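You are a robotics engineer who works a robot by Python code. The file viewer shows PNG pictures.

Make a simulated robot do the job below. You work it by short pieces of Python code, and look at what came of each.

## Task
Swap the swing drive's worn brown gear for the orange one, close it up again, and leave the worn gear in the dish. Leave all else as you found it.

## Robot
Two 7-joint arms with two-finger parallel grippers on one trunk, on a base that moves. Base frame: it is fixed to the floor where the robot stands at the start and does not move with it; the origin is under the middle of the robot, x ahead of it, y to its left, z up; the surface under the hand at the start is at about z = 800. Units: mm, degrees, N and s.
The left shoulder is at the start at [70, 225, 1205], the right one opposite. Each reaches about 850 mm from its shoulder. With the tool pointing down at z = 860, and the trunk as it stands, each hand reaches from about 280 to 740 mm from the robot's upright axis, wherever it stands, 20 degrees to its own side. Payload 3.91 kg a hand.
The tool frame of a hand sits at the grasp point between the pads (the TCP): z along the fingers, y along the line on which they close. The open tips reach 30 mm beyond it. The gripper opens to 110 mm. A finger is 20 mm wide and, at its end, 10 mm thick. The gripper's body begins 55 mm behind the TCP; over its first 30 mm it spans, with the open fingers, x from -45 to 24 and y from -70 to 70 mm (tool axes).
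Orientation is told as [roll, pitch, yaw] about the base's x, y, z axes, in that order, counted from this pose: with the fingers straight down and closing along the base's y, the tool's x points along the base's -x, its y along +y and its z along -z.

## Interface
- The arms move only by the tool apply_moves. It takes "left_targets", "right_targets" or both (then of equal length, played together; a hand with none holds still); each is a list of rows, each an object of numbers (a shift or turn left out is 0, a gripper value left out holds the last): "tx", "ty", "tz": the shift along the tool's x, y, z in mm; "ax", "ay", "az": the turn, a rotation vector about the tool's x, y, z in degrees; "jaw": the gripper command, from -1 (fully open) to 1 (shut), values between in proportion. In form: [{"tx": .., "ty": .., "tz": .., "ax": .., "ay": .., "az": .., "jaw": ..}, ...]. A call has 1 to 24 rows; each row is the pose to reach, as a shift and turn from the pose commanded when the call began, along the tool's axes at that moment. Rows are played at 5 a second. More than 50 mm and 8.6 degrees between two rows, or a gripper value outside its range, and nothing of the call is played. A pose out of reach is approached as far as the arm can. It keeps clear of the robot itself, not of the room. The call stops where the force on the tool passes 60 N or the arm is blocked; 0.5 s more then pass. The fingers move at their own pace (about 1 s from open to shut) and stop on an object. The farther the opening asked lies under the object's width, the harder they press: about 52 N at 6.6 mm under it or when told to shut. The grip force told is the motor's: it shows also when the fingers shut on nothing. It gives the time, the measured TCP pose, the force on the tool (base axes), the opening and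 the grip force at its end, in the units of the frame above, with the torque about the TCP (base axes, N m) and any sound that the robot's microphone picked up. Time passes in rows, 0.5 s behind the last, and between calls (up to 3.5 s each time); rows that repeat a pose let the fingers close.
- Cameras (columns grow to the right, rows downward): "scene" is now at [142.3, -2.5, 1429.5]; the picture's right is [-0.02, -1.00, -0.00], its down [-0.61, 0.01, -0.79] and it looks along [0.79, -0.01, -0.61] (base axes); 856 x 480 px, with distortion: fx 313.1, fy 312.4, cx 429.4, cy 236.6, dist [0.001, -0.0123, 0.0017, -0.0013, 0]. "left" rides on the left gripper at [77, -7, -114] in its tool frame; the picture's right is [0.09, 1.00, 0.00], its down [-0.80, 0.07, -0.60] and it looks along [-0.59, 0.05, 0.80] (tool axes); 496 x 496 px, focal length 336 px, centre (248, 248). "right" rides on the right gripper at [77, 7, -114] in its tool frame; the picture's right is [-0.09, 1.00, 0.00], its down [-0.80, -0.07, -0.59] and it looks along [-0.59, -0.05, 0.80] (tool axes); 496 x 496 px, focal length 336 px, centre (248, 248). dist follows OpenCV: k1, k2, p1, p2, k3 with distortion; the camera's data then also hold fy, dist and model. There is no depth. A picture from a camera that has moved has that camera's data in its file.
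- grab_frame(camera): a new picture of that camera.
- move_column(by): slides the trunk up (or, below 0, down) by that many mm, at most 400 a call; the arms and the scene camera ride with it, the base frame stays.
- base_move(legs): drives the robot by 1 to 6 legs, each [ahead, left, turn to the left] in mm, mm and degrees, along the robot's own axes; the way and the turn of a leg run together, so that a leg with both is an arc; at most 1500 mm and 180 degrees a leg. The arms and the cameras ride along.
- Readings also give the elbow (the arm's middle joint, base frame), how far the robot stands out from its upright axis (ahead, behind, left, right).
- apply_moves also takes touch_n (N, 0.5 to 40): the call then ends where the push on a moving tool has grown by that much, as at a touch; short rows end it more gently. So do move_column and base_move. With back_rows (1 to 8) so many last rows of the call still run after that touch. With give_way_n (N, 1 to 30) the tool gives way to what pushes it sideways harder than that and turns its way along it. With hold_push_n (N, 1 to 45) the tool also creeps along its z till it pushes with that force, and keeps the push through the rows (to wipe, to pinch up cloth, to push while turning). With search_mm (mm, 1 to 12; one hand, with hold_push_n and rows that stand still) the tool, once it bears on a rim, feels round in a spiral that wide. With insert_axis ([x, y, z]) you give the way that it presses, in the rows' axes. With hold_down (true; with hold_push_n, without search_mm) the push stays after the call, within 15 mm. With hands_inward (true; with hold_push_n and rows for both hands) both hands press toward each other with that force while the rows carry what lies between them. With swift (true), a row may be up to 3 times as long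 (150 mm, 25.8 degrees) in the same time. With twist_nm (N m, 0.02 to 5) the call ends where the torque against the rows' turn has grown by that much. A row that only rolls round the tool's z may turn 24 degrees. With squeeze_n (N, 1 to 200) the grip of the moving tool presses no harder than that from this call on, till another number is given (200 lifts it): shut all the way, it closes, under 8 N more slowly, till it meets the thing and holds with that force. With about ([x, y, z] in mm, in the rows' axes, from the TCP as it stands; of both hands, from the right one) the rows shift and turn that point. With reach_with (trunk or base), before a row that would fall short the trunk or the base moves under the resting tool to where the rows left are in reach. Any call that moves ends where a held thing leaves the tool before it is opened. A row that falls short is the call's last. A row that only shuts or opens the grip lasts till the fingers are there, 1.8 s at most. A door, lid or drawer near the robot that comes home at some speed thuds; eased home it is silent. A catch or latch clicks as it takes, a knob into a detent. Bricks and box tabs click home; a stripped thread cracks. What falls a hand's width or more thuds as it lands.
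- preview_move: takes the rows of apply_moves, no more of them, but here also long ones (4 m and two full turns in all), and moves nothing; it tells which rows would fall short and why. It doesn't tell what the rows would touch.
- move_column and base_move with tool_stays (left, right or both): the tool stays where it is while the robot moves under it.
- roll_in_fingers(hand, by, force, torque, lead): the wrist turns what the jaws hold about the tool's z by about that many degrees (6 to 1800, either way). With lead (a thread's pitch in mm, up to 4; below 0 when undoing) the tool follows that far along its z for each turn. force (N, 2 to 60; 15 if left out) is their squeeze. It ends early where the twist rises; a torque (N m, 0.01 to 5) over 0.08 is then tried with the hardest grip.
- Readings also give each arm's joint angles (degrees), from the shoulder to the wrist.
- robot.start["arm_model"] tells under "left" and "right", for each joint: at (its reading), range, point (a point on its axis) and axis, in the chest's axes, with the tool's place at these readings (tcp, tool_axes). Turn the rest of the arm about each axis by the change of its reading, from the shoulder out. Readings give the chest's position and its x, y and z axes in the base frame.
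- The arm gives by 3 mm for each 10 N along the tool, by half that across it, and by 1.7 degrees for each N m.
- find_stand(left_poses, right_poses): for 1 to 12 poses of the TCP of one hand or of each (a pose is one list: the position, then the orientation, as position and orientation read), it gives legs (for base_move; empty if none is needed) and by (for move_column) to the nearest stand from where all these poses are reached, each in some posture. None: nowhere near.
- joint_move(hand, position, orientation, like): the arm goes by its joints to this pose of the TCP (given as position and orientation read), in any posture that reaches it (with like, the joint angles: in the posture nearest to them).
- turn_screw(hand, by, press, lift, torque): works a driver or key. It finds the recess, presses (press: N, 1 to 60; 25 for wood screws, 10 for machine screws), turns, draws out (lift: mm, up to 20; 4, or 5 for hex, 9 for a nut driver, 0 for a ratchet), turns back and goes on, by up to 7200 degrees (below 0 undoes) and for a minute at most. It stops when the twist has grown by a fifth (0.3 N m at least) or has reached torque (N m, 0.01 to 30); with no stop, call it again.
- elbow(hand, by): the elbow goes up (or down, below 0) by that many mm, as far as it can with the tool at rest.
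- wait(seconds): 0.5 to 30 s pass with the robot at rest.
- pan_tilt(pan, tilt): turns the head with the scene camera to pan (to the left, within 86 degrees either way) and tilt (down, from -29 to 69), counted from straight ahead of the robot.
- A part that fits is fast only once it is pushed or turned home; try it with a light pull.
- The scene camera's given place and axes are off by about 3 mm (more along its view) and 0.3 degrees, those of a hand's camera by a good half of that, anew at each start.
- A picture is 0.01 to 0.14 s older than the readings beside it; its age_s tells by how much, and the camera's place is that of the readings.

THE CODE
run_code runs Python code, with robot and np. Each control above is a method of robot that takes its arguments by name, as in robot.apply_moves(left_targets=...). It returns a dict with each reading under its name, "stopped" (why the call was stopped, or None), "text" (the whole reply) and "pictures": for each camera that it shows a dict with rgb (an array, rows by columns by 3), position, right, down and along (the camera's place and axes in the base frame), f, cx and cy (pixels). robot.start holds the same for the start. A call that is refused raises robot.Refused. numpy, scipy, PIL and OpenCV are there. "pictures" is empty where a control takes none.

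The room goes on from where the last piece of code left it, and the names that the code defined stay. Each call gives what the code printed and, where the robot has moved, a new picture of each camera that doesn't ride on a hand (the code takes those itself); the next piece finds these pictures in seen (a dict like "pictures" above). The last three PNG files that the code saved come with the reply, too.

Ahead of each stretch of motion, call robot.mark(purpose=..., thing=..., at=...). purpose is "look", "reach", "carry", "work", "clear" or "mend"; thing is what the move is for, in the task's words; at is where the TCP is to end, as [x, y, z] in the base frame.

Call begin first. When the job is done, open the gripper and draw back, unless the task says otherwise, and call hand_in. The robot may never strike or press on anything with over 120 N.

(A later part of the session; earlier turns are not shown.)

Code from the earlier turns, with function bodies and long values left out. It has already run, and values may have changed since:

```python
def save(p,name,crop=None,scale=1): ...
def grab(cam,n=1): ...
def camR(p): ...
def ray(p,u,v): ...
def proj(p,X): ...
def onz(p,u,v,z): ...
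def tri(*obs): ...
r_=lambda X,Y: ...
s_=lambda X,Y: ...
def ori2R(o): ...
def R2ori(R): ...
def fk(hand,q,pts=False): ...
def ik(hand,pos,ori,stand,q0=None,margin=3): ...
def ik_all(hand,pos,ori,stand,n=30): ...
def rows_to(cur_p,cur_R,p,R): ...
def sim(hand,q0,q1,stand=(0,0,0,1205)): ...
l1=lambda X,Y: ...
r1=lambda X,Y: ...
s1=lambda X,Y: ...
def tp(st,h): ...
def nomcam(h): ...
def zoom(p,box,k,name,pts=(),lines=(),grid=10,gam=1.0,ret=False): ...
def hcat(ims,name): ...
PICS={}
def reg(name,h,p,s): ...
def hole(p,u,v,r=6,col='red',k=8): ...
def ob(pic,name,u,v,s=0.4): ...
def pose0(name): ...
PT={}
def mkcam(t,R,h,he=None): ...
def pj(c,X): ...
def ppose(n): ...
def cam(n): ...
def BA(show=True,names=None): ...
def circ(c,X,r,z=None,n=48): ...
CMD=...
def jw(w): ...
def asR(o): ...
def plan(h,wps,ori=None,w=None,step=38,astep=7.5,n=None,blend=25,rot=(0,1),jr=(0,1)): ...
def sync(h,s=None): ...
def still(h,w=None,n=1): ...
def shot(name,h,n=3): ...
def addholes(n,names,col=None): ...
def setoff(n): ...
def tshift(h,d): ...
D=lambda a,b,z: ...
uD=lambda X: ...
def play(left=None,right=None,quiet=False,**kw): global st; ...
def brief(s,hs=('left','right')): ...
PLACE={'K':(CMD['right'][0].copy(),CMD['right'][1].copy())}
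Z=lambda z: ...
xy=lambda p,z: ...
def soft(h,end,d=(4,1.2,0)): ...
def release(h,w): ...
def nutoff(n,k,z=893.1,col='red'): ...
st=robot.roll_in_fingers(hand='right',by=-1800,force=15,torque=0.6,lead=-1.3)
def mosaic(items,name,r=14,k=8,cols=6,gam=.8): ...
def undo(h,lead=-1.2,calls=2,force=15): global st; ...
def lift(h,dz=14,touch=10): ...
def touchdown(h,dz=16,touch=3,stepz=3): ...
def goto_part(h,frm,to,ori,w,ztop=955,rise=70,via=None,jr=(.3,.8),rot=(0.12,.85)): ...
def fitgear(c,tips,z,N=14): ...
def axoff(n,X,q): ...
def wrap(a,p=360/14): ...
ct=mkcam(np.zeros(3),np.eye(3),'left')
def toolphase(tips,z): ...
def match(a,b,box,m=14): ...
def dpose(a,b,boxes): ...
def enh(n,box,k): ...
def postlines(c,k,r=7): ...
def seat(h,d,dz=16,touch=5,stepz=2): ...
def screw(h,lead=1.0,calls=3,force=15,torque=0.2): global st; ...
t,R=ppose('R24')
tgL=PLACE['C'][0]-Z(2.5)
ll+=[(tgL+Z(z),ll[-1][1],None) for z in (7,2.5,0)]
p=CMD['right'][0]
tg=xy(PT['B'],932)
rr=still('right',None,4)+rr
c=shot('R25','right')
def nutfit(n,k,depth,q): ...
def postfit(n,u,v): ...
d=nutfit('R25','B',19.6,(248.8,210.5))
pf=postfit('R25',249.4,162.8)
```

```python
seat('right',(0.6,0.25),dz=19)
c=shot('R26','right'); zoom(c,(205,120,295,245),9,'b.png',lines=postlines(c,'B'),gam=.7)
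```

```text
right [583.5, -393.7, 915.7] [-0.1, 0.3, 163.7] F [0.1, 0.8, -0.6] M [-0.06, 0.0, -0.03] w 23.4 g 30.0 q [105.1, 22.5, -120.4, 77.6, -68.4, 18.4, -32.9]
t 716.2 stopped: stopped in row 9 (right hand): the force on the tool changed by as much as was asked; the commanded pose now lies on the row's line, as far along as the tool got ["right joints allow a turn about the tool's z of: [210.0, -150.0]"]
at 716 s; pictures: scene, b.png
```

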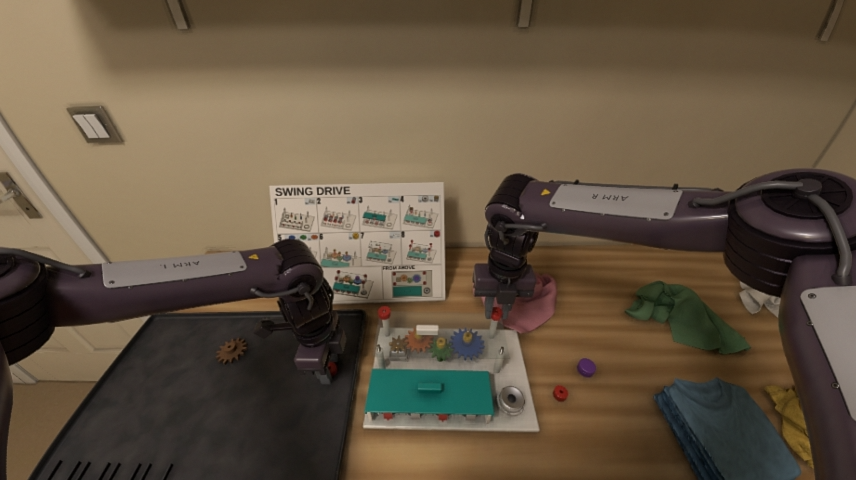

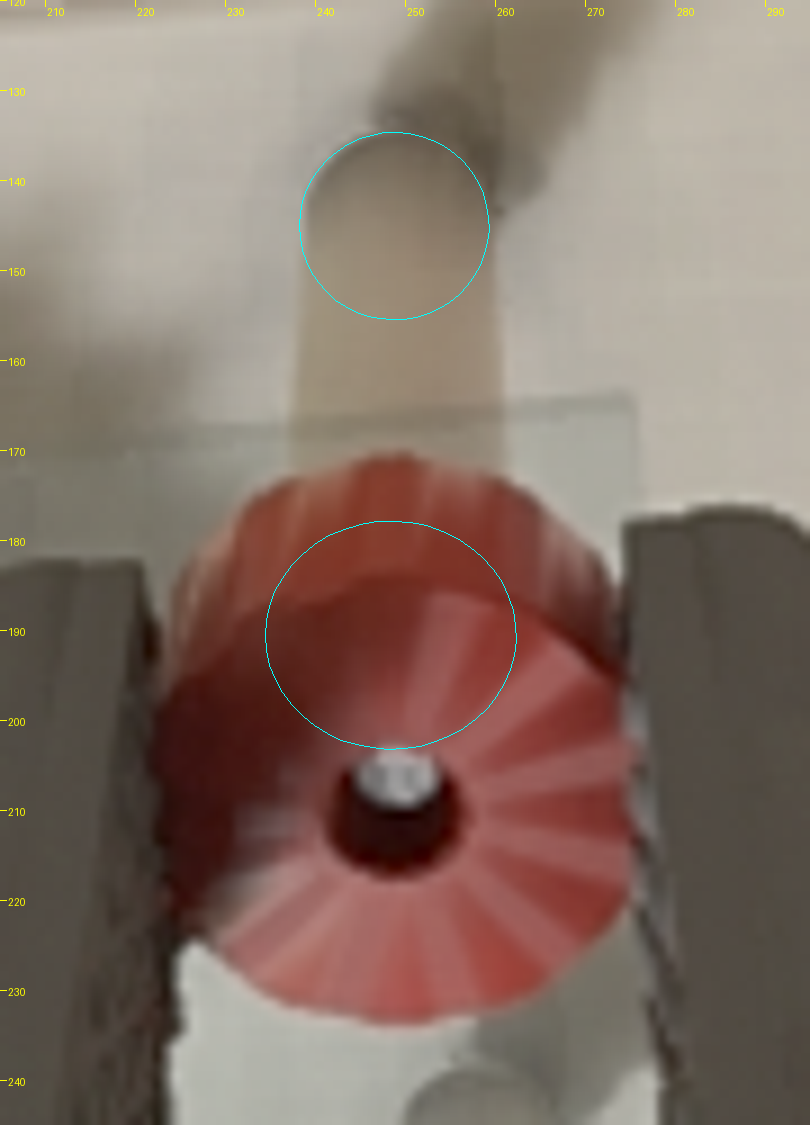

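```python
robot.mark(purpose='work',thing='red nut',at=list(xy(PT['B'],912)))
print(screw('right',calls=2))
c=shot('R27','right'); hcat([zoom(cam(n),(205,150,295,245),9,None,ret=True,gam=.8) for n in ('R13','R27')],'b.png')
```

```text
right [581.5, -392.4, 913.0] [-0.2, 0.0, -27.3] F [0.3, 1.0, 0.4] M [0.02, 0.01, -0.01] w 36.6 g 0.0 q [91.8, 25.4, -97.9, 72.0, -83.8, 3.6, 149.9]
t 777.0 stopped: None ['fingers rolled: 1090.0', 'strokes: 7']
right [582.9, -393.8, 914.4] [0.1, 0.5, 17.0] F [-0.1, -0.5, 0.2] M [0.0, 0.01, -0.01] w 37.7 g 0.2 q [92.0, 25.0, -98.2, 71.3, -83.9, 4.1, 105.2]
t 812.7 stopped: the twist at the wrist rose to the torque asked for ['fingers rolled: 325.0', 'strokes: 4']
1415.0
at 813 s; pictures: scene, b.png
```

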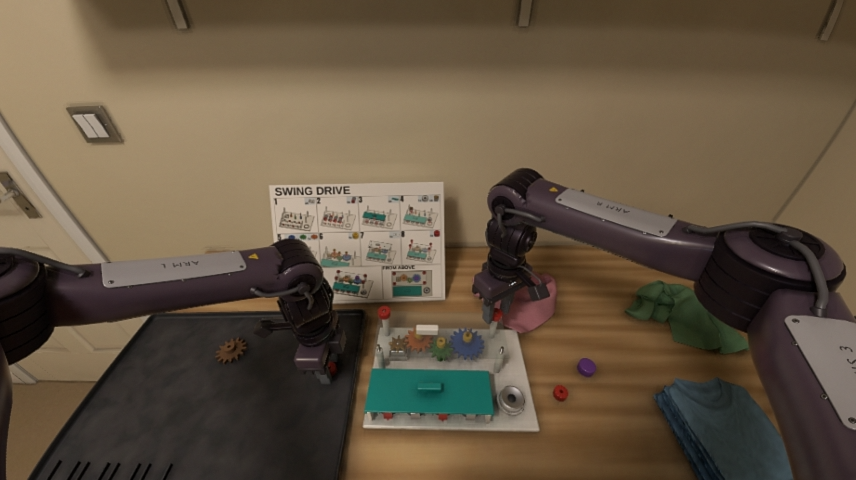

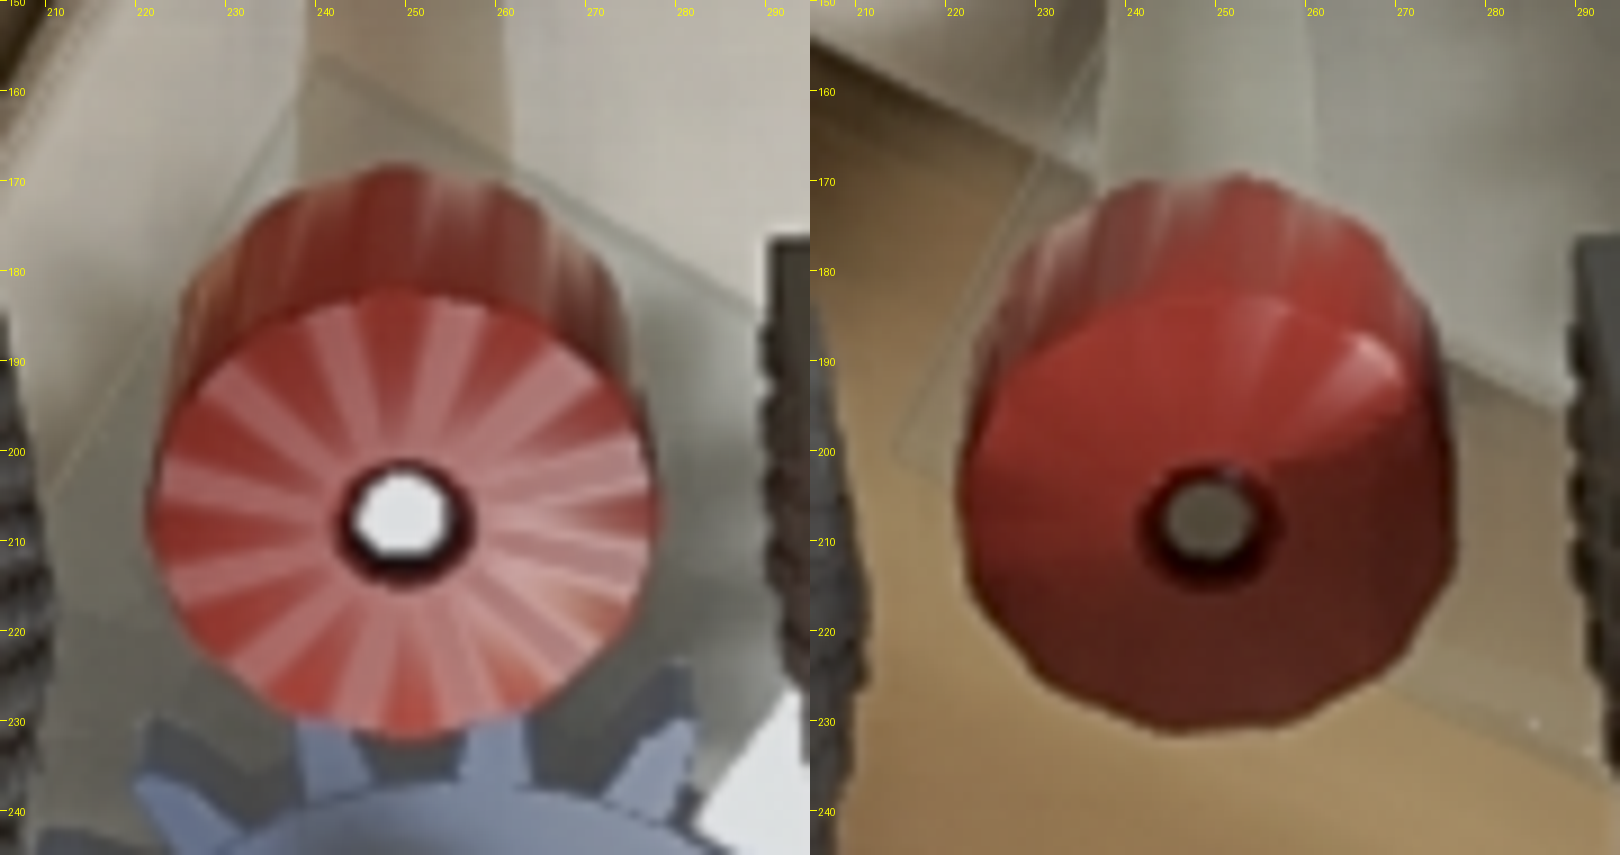

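```python
CMD['right'][0]=(CMD['right'][0]+ppose('R27')[0])/2
play(left=[(tshift('left',[-0.3,0,-1.0]),CMD['left'][1],1.0)],squeeze_n=30)
robot.mark(purpose='carry',thing='red nut',at=list(xy(PT['C'],917)))
tgR=PLACE['A'][0]+Z(2.5)+[0.6,0,0]; p=CMD['right'][0]; print(tgR)
rr=plan('right',[xy(p,960),xy(tgR,945),tgR+Z(14)],ori=163.8,w=38,blend=30,rot=(.1,.92)); rr+=[(tgR+Z(z),rr[-1][1],None) for z in (7,2.5,0)]
p=CMD['left'][0]; tg=xy(PT['C'],932)
ll=plan('left',[xy(p,945),xy(tg,965),tg+Z(5)],ori=-106.2,blend=35,step=36,n=len(rr)-6); ll+=[(tg+Z(1.5),ll[-1][1],None),(tg,ll[-1][1],None)]
print(len(ll),len(rr))
play(left=ll,right=rr)
c=shot('L32','left'); shot('R28','right')
zoom(c,(0,0,496,300),3,'a.png',pts=pj(c,np.array([PT[k] for k in PT])),grid=50)
hcat([zoom(c,(205,120,295,245),8,None,lines=postlines(c,'C'),ret=True,gam=.8),zoom(cam('R28'),(205,150,295,245),8,None,ret=True,gam=.8)],'b.png')
```

```text
left [597.1, -36.9, 837.4] [0.2, -0.2, -106.0] F [1.2, -0.4, 0.0] M [0.0, -0.03, 0.0] w 23.2 g 30.1 q [95.3, 38.6, -116.8, 93.9, -65.9, 2.4, 53.0]
t 814.3 stopped: None ["left joints allow a turn about the tool's z of: [230.0, -120.0]"]
[ 428.81 -472.08  832.7 ]
25 29
left [571.3, -143.0, 930.4] [0.2, -0.2, -106.0] F [0.0, -1.2, -0.1] M [0.0, -0.01, 0.03] w 23.2 g 30.3 q [109.5, 22.4, -117.9, 95.1, -68.0, 15.9, 69.6]
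right [429.2, -471.2, 831.4] [-0.1, 0.0, 163.4] F [1.0, 0.5, 0.2] M [-0.03, 0.0, -0.01] w 37.7 g 0.1 q [99.5, 52.8, -123.3, 106.5, -63.5, -1.7, -35.9]
t 821.8 stopped: None ["left joints allow a turn about the tool's z of: [250.0, -110.0]", "right joints allow a turn about the tool's z of: [210.0, -140.0]"]
at 822 s; pictures: scene, a.png, b.png
```

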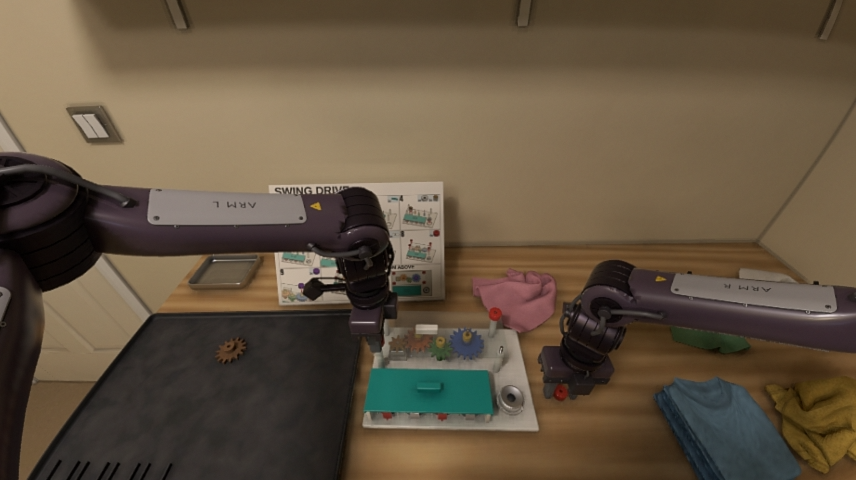

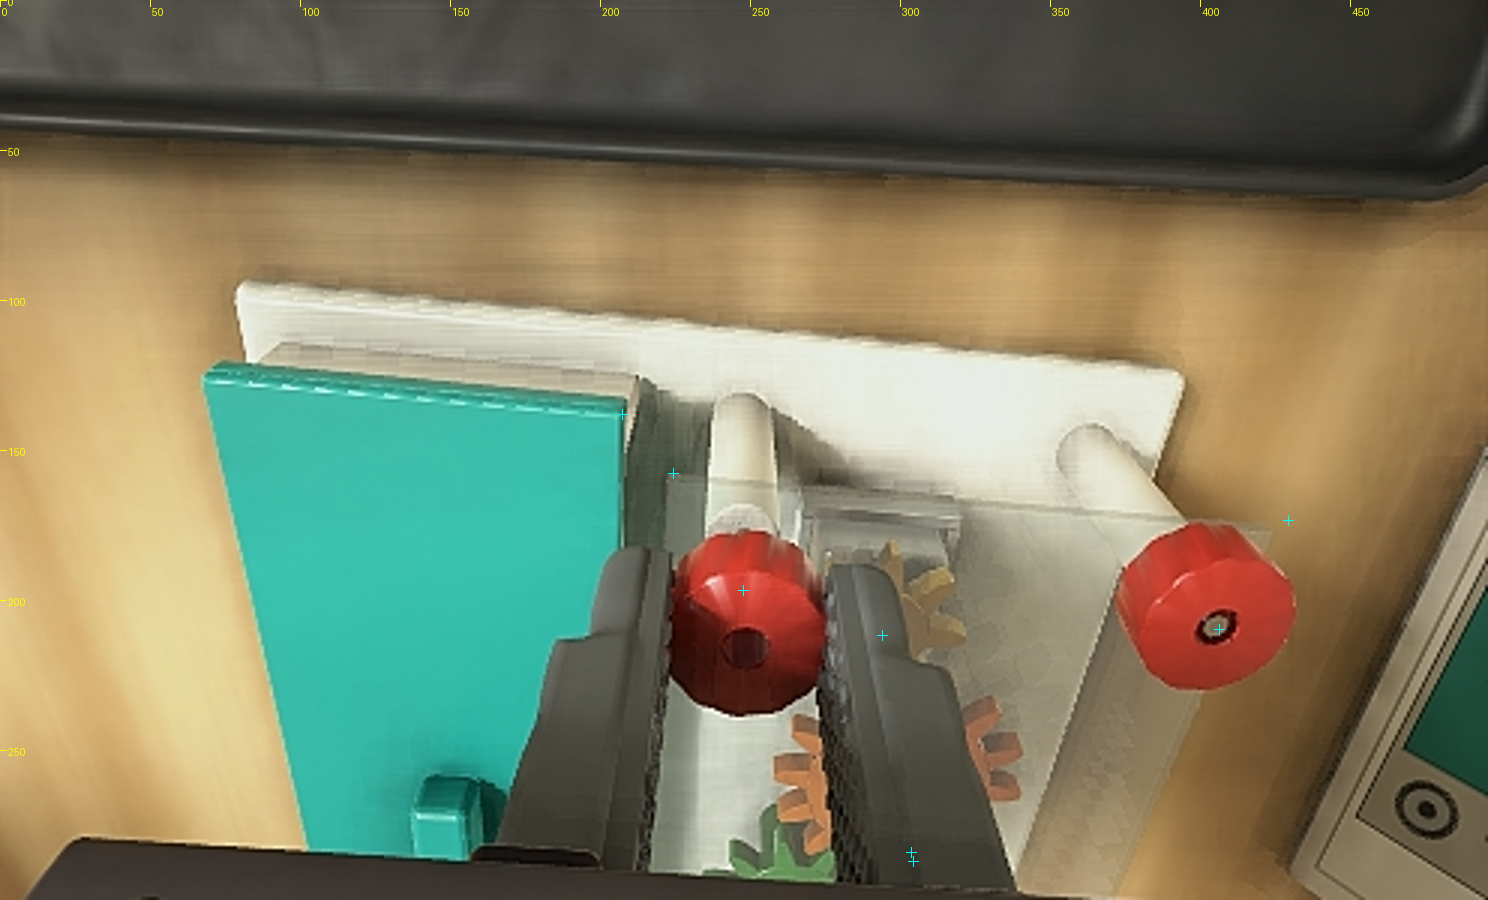

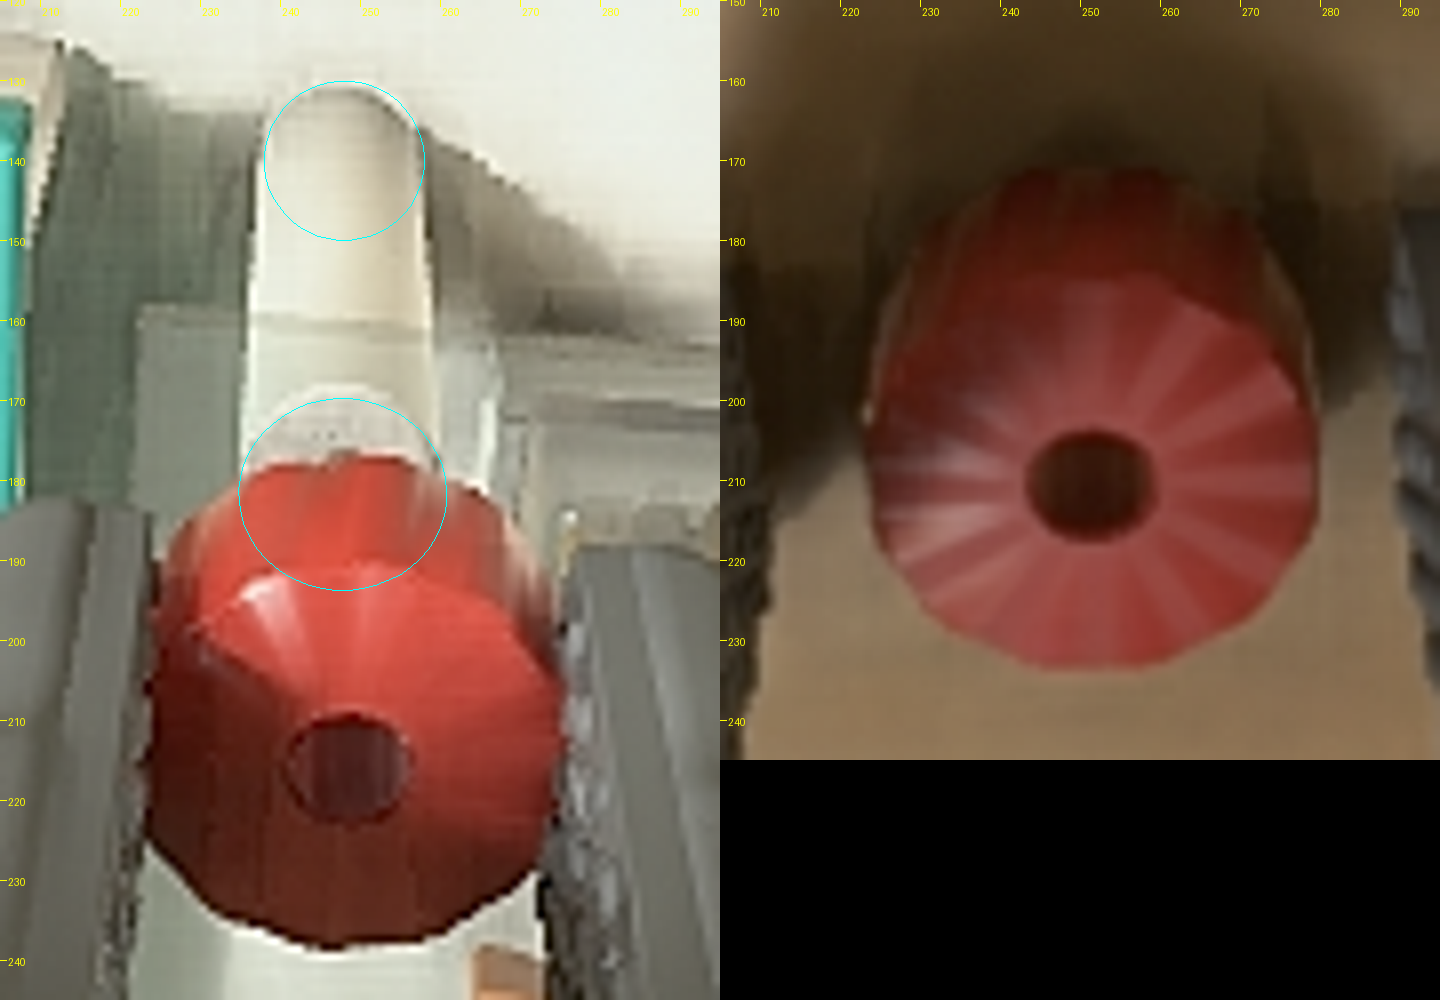

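```python
addholes('L32','D'); BA(show=False)
d=nutfit('L32','C',19.7,(248.5,216.0)); pf=postfit('L32',247.3,168.0); print(d,pf)
b=onz(ct,248.5,216,19.7); dd=((pf-b)[:2]+d[:2])/2; print(dd)
seat('left',dd*.8,dz=19)
c=shot('L33','left'); zoom(c,(205,120,295,245),9,'b.png',lines=postlines(c,'C'),gam=.7)
```

```text
L32 D [405.55 209.23] pred [406.4 209.8] r mm 2.94
bore [-0.65 -0.04 19.7 ] stud [ 0.1  -0.82 37.32] true [ 571.95 -141.95  931.17] [   0.2    -0.24 -105.98] cmd [ 571.3  -141.84  932.  ]
[ 0.74 -0.78 17.62] [ 0.49 -0.88 37.16]
[ 0.95 -0.8 ]
left [569.9, -140.6, 916.7] [0.2, -0.2, -106.1] F [-0.4, -0.5, -1.3] M [-0.02, 0.0, -0.02] w 23.2 g 30.3 q [108.0, 22.5, -118.4, 95.0, -67.0, 14.5, 69.6]
t 824.1 stopped: stopped in row 9 (left hand): the force on the tool changed by as much as was asked; the commanded pose now lies on the row's line, as far along as the tool got ["left joints allow a turn about the tool's z of: [250.0, -110.0]"]
at 824 s; pictures: scene, b.png
```

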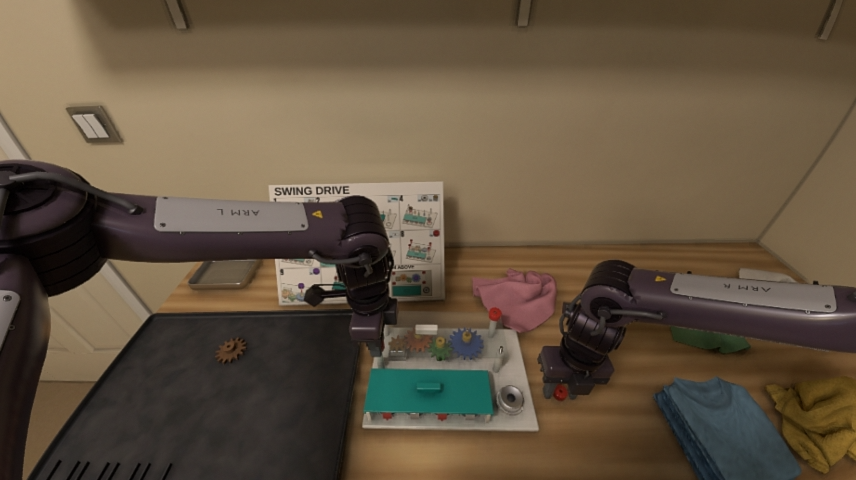

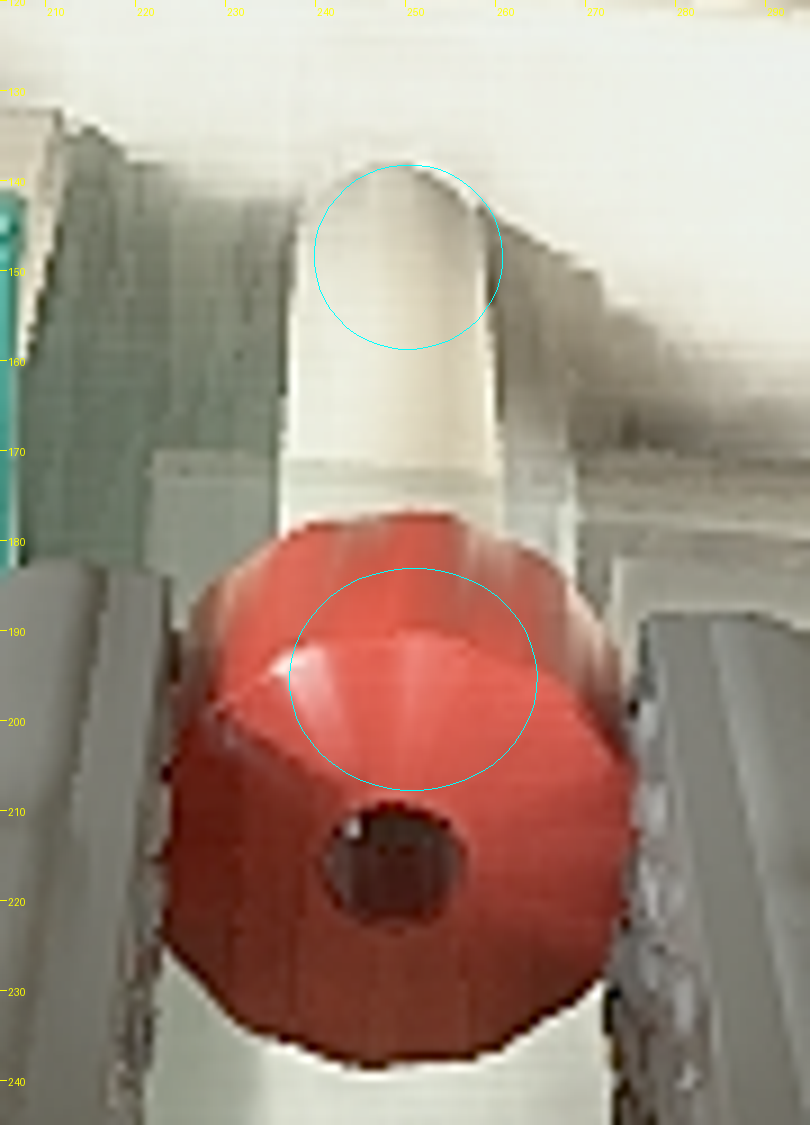

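```python
robot.mark(purpose='work',thing='red nut',at=list(xy(PT['C'],913)))
print(screw('left',calls=2))
c=shot('L34','left'); hcat([zoom(cam(n),(205,150,295,245),9,None,ret=True,gam=.8) for n in ('L4','L34')],'b.png')
```

```text
left [570.6, -141.0, 915.8] [0.2, -0.2, 23.4] F [-0.1, 0.2, 0.1] M [0.01, 0.01, -0.01] w 36.6 g 0.1 q [100.4, 24.5, -108.5, 92.7, -75.5, 8.3, -164.7]
t 884.8 stopped: None ['fingers rolled: 1130.0', 'strokes: 7']
left [570.3, -141.1, 915.3] [0.0, 0.0, 106.9] F [0.0, -0.4, 0.0] M [0.0, -0.04, 0.02] w 37.5 g 0.1 q [95.1, 25.9, -101.4, 91.6, -80.6, 4.1, -83.2]
t 919.8 stopped: the twist at the wrist rose to the torque asked for ['fingers rolled: 325.0', 'strokes: 4']
1455.0
at 920 s; pictures: scene, b.png
```

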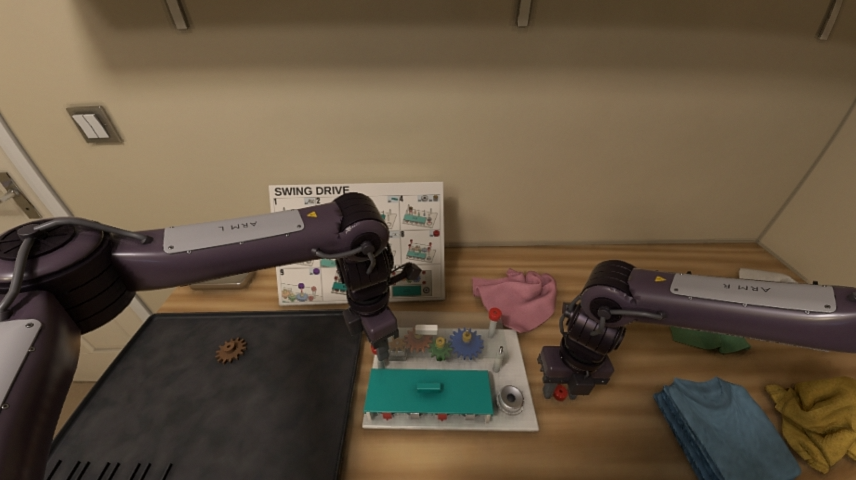

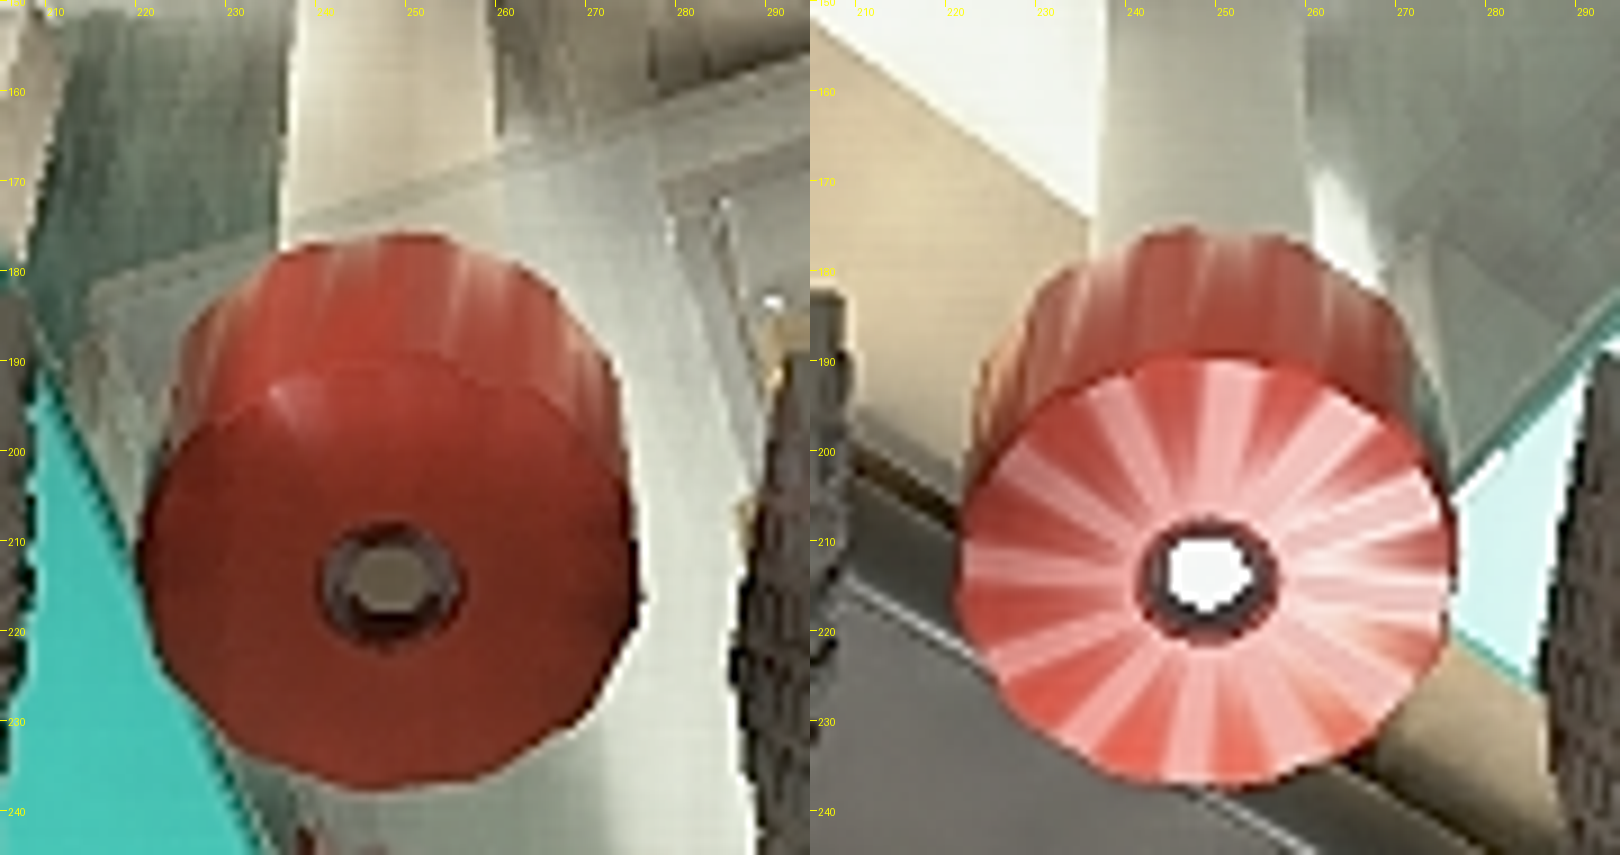

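```python
CMD['left'][0]=(CMD['left'][0]+ppose('L34')[0])/2
play(right=[(tshift('right',[0,0.6,-0.8]),CMD['right'][1],1.0)],squeeze_n=30)
robot.mark(purpose='carry',thing='red nut',at=list(xy(PT['A'],916)))
p=CMD['left'][0]; tgL=xy(PLACE['brown'][0],880)
ll=plan('left',[xy(p,965),xy(.45*p+.55*tgL,965),xy(tgL,925),tgL],ori=-106.2,w=36,blend=40,rot=(.06,.92))
p=CMD['right'][0]; tg=xy(PT['A'],932)
rr=plan('right',[xy(p,945),xy(tg,965),tg+Z(5)],ori=164.1,blend=35,step=36,n=len(ll)-6); rr+=[(tg+Z(1.5),rr[-1][1],None),(tg,rr[-1][1],None)]
print(len(ll),len(rr))
play(left=ll,right=rr)
c=shot('R29','right'); shot('L35','left')
zoom(c,(0,0,496,300),3,'a.png',pts=pj(c,np.array([PT[k] for k in PT])),grid=50,gam=.8)
hcat([zoom(c,(205,120,295,245),8,None,lines=postlines(c,'A'),ret=True,gam=.8),zoom(cam('L35'),(185,115,315,240),8,None,ret=True,gam=.8)],'b.png')
```

```text
right [429.4, -471.8, 833.4] [0.0, 0.1, 163.4] F [-0.9, -0.7, 3.2] M [-0.02, -0.05, -0.05] w 23.3 g 29.1 q [99.5, 52.9, -123.1, 106.6, -63.6, -1.8, -36.0]
t 922.2 stopped: None ["right joints allow a turn about the tool's z of: [210.0, -140.0]"]
25 21
left [700.0, 171.6, 880.3] [0.3, -0.3, -106.2] F [-0.4, 0.6, 0.1] M [0.01, -0.03, -0.01] w 36.7 g 0.0 q [99.7, 53.4, -119.1, 69.9, -71.2, 12.7, 15.2]
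right [504.9, -369.7, 932.2] [0.0, 0.1, 163.5] F [0.8, -0.3, 0.0] M [-0.01, -0.03, 0.04] w 23.3 g 29.0 q [110.6, 31.7, -119.1, 100.6, -69.0, 13.7, -20.6]
t 929.5 stopped: None ["left joints allow a turn about the tool's z of: [190.0, -160.0]", "right joints allow a turn about the tool's z of: [190.0, -160.0]"]
at 929 s; pictures: scene, a.png, b.png
```

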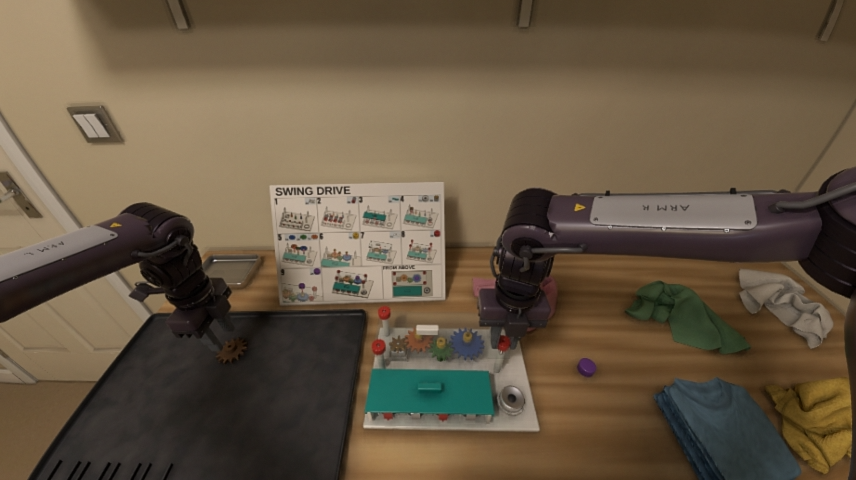

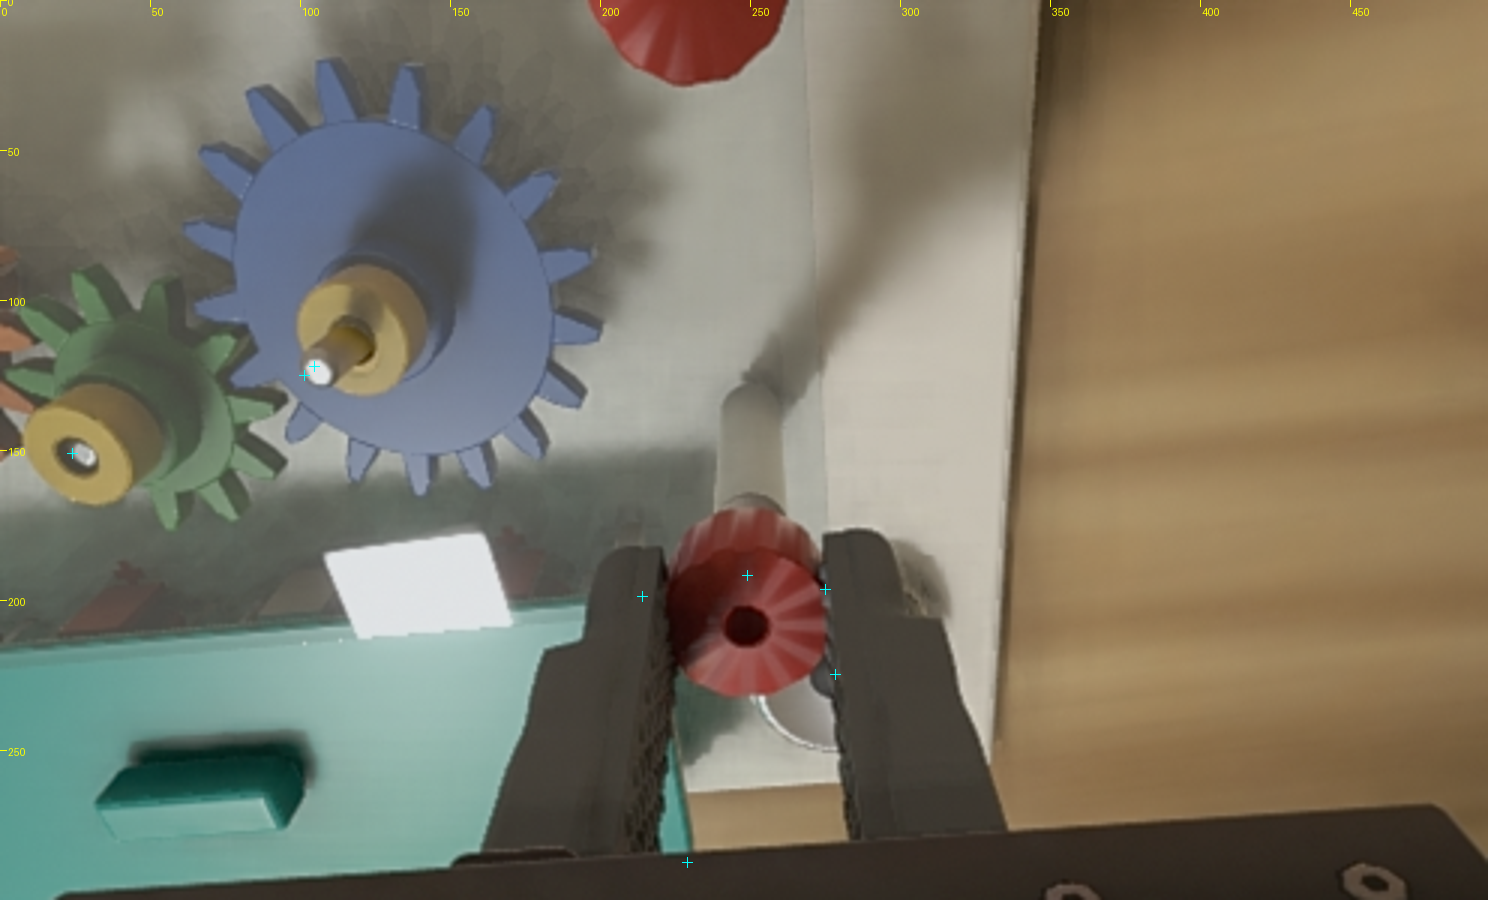

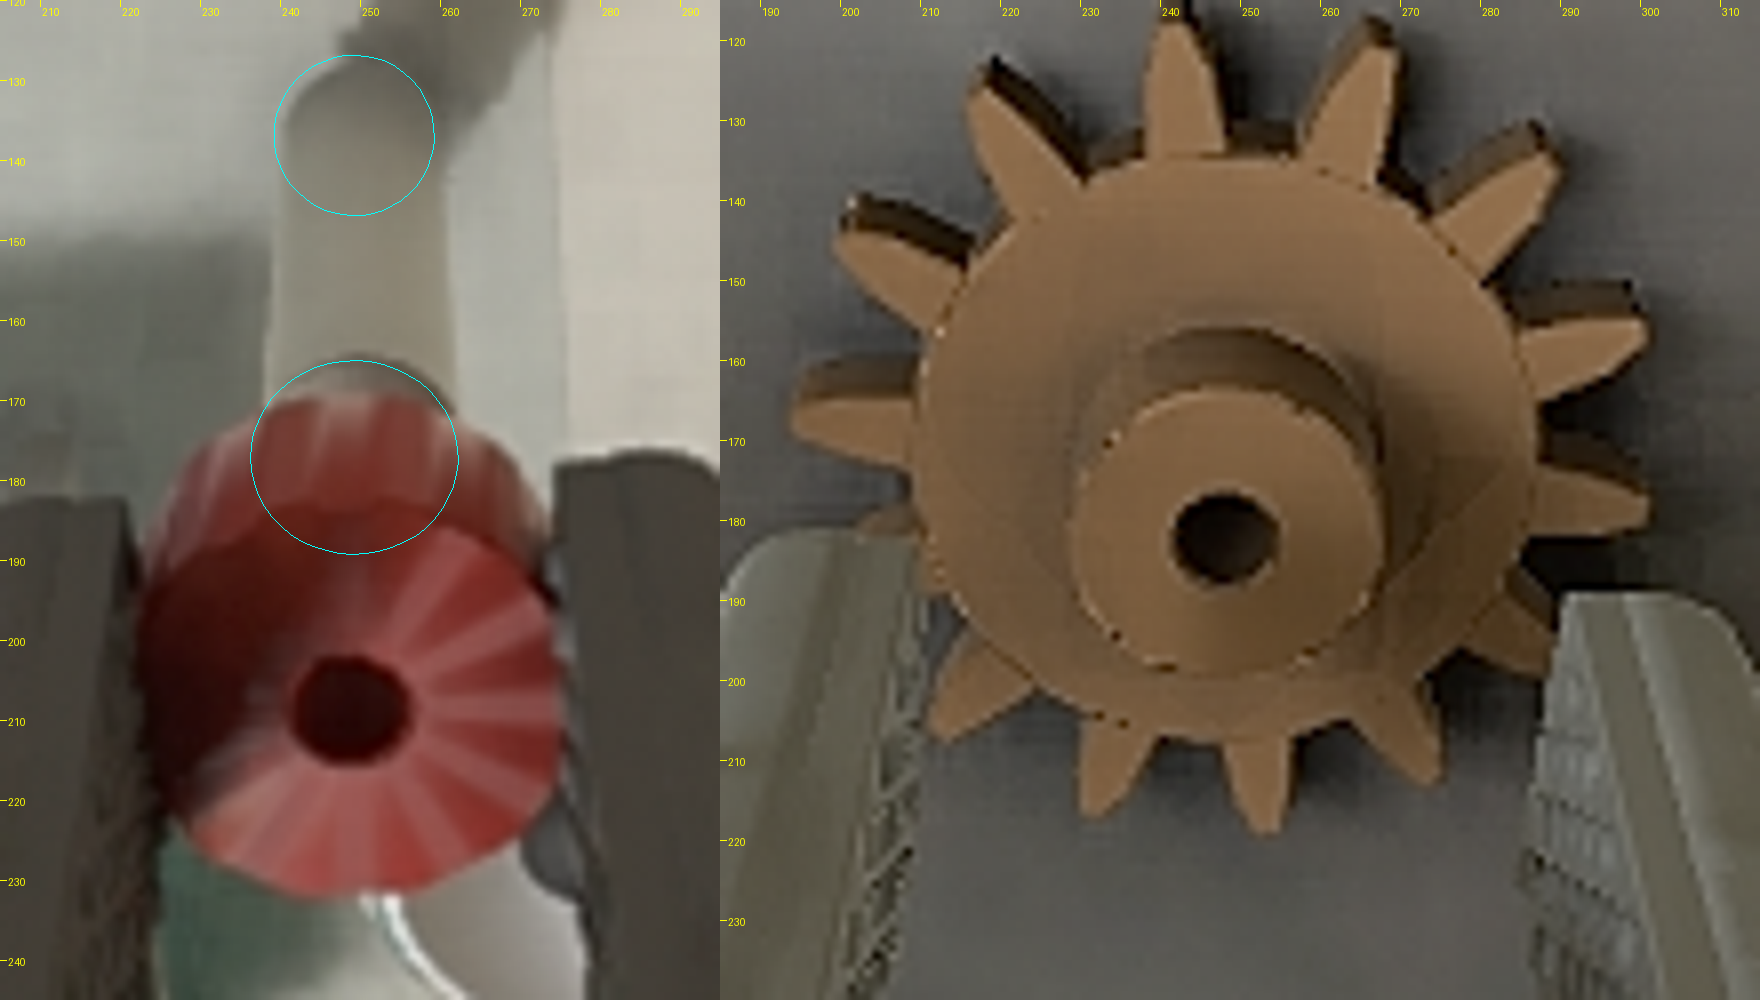

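```python
addholes('R29','G'); ob('R29','Ks',106.3,124.0,.6); BA(show=False)
d=nutfit('R29','A',19.5,(248.9,208.8)); pf=postfit('R29',250.1,164.2); print(d,pf)
ctr=mkcam(np.zeros(3),np.eye(3),'right'); b=onz(ctr,248.9,208.8,19.5); dd=((pf-b)[:2]+d[:2])/2; print(dd)
seat('right',dd*.8,dz=19)
c=shot('R30','right'); zoom(c,(205,120,295,245),9,'b.png',lines=postlines(c,'A'),gam=.7)
```

```text
R29 G [ 25.83 152.23] pred [ 24.  151.2] r mm 3.24
bore [ 0.56  0.05 19.5 ] stud [-0.94  0.6  38.05] true [ 505.27 -369.71  932.07] [ -0.06   0.05 163.46] cmd [ 504.31 -369.94  932.  ]
[-1.49  0.55 18.55] [-0.27  0.63 38.06]
[-1.16  0.56]
right [504.8, -369.7, 918.3] [0.0, 0.1, 163.5] F [0.0, -0.2, -0.6] M [0.03, 0.0, 0.01] w 23.3 g 29.0 q [109.0, 31.6, -119.6, 100.4, -67.8, 12.2, -20.7]
t 931.9 stopped: stopped in row 10 (right hand): the force on the tool changed by as much as was asked; the commanded pose now lies on the row's line, as far along as the tool got ["right joints allow a turn about the tool's z of: [200.0, -160.0]"]
at 932 s; pictures: scene, b.png
```

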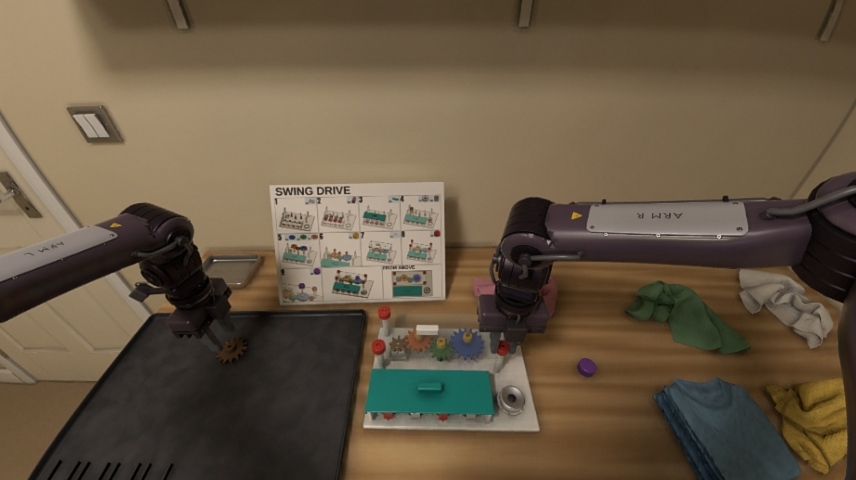

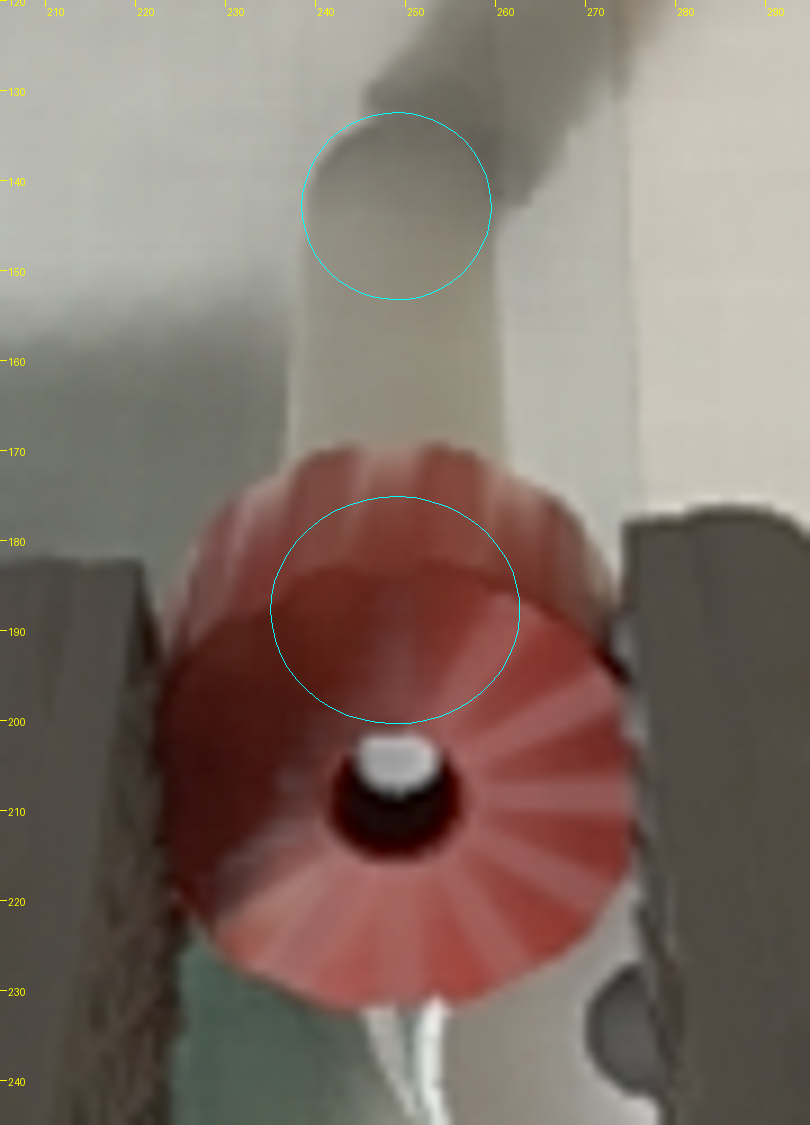

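```python
robot.mark(purpose='work',thing='red nut',at=list(xy(PT['A'],914)))
print(screw('right',calls=2))
c=shot('R31','right'); hcat([zoom(cam(n),(205,150,295,245),9,None,ret=True,gam=.8) for n in ('R8','R31')],'b.png')
zoom(c,(0,0,496,300),3,'a.png',pts=pj(c,np.array([PT[k] for k in PT])),grid=50,gam=.8)
```

```text
right [503.7, -371.6, 913.6] [-0.5, 1.0, -16.8] F [0.3, 0.1, -0.2] M [0.0, 0.0, -0.02] w 36.5 g 0.0 q [93.5, 34.8, -98.5, 96.1, -83.9, 2.6, 153.7]
t 992.2 stopped: None ['fingers rolled: 1080.0', 'strokes: 7']
right [504.0, -371.9, 913.2] [0.6, -0.8, 151.0] F [0.8, -0.7, 0.2] M [-0.01, -0.03, 0.03] w 37.6 g 0.0 q [98.7, 34.1, -105.6, 97.1, -79.1, 6.2, -12.7]
t 1034.8 stopped: the twist at the wrist rose to the torque asked for ['fingers rolled: 364.0', 'strokes: 5']
1444.0
at 1035 s; pictures: scene, b.png, a.png
```

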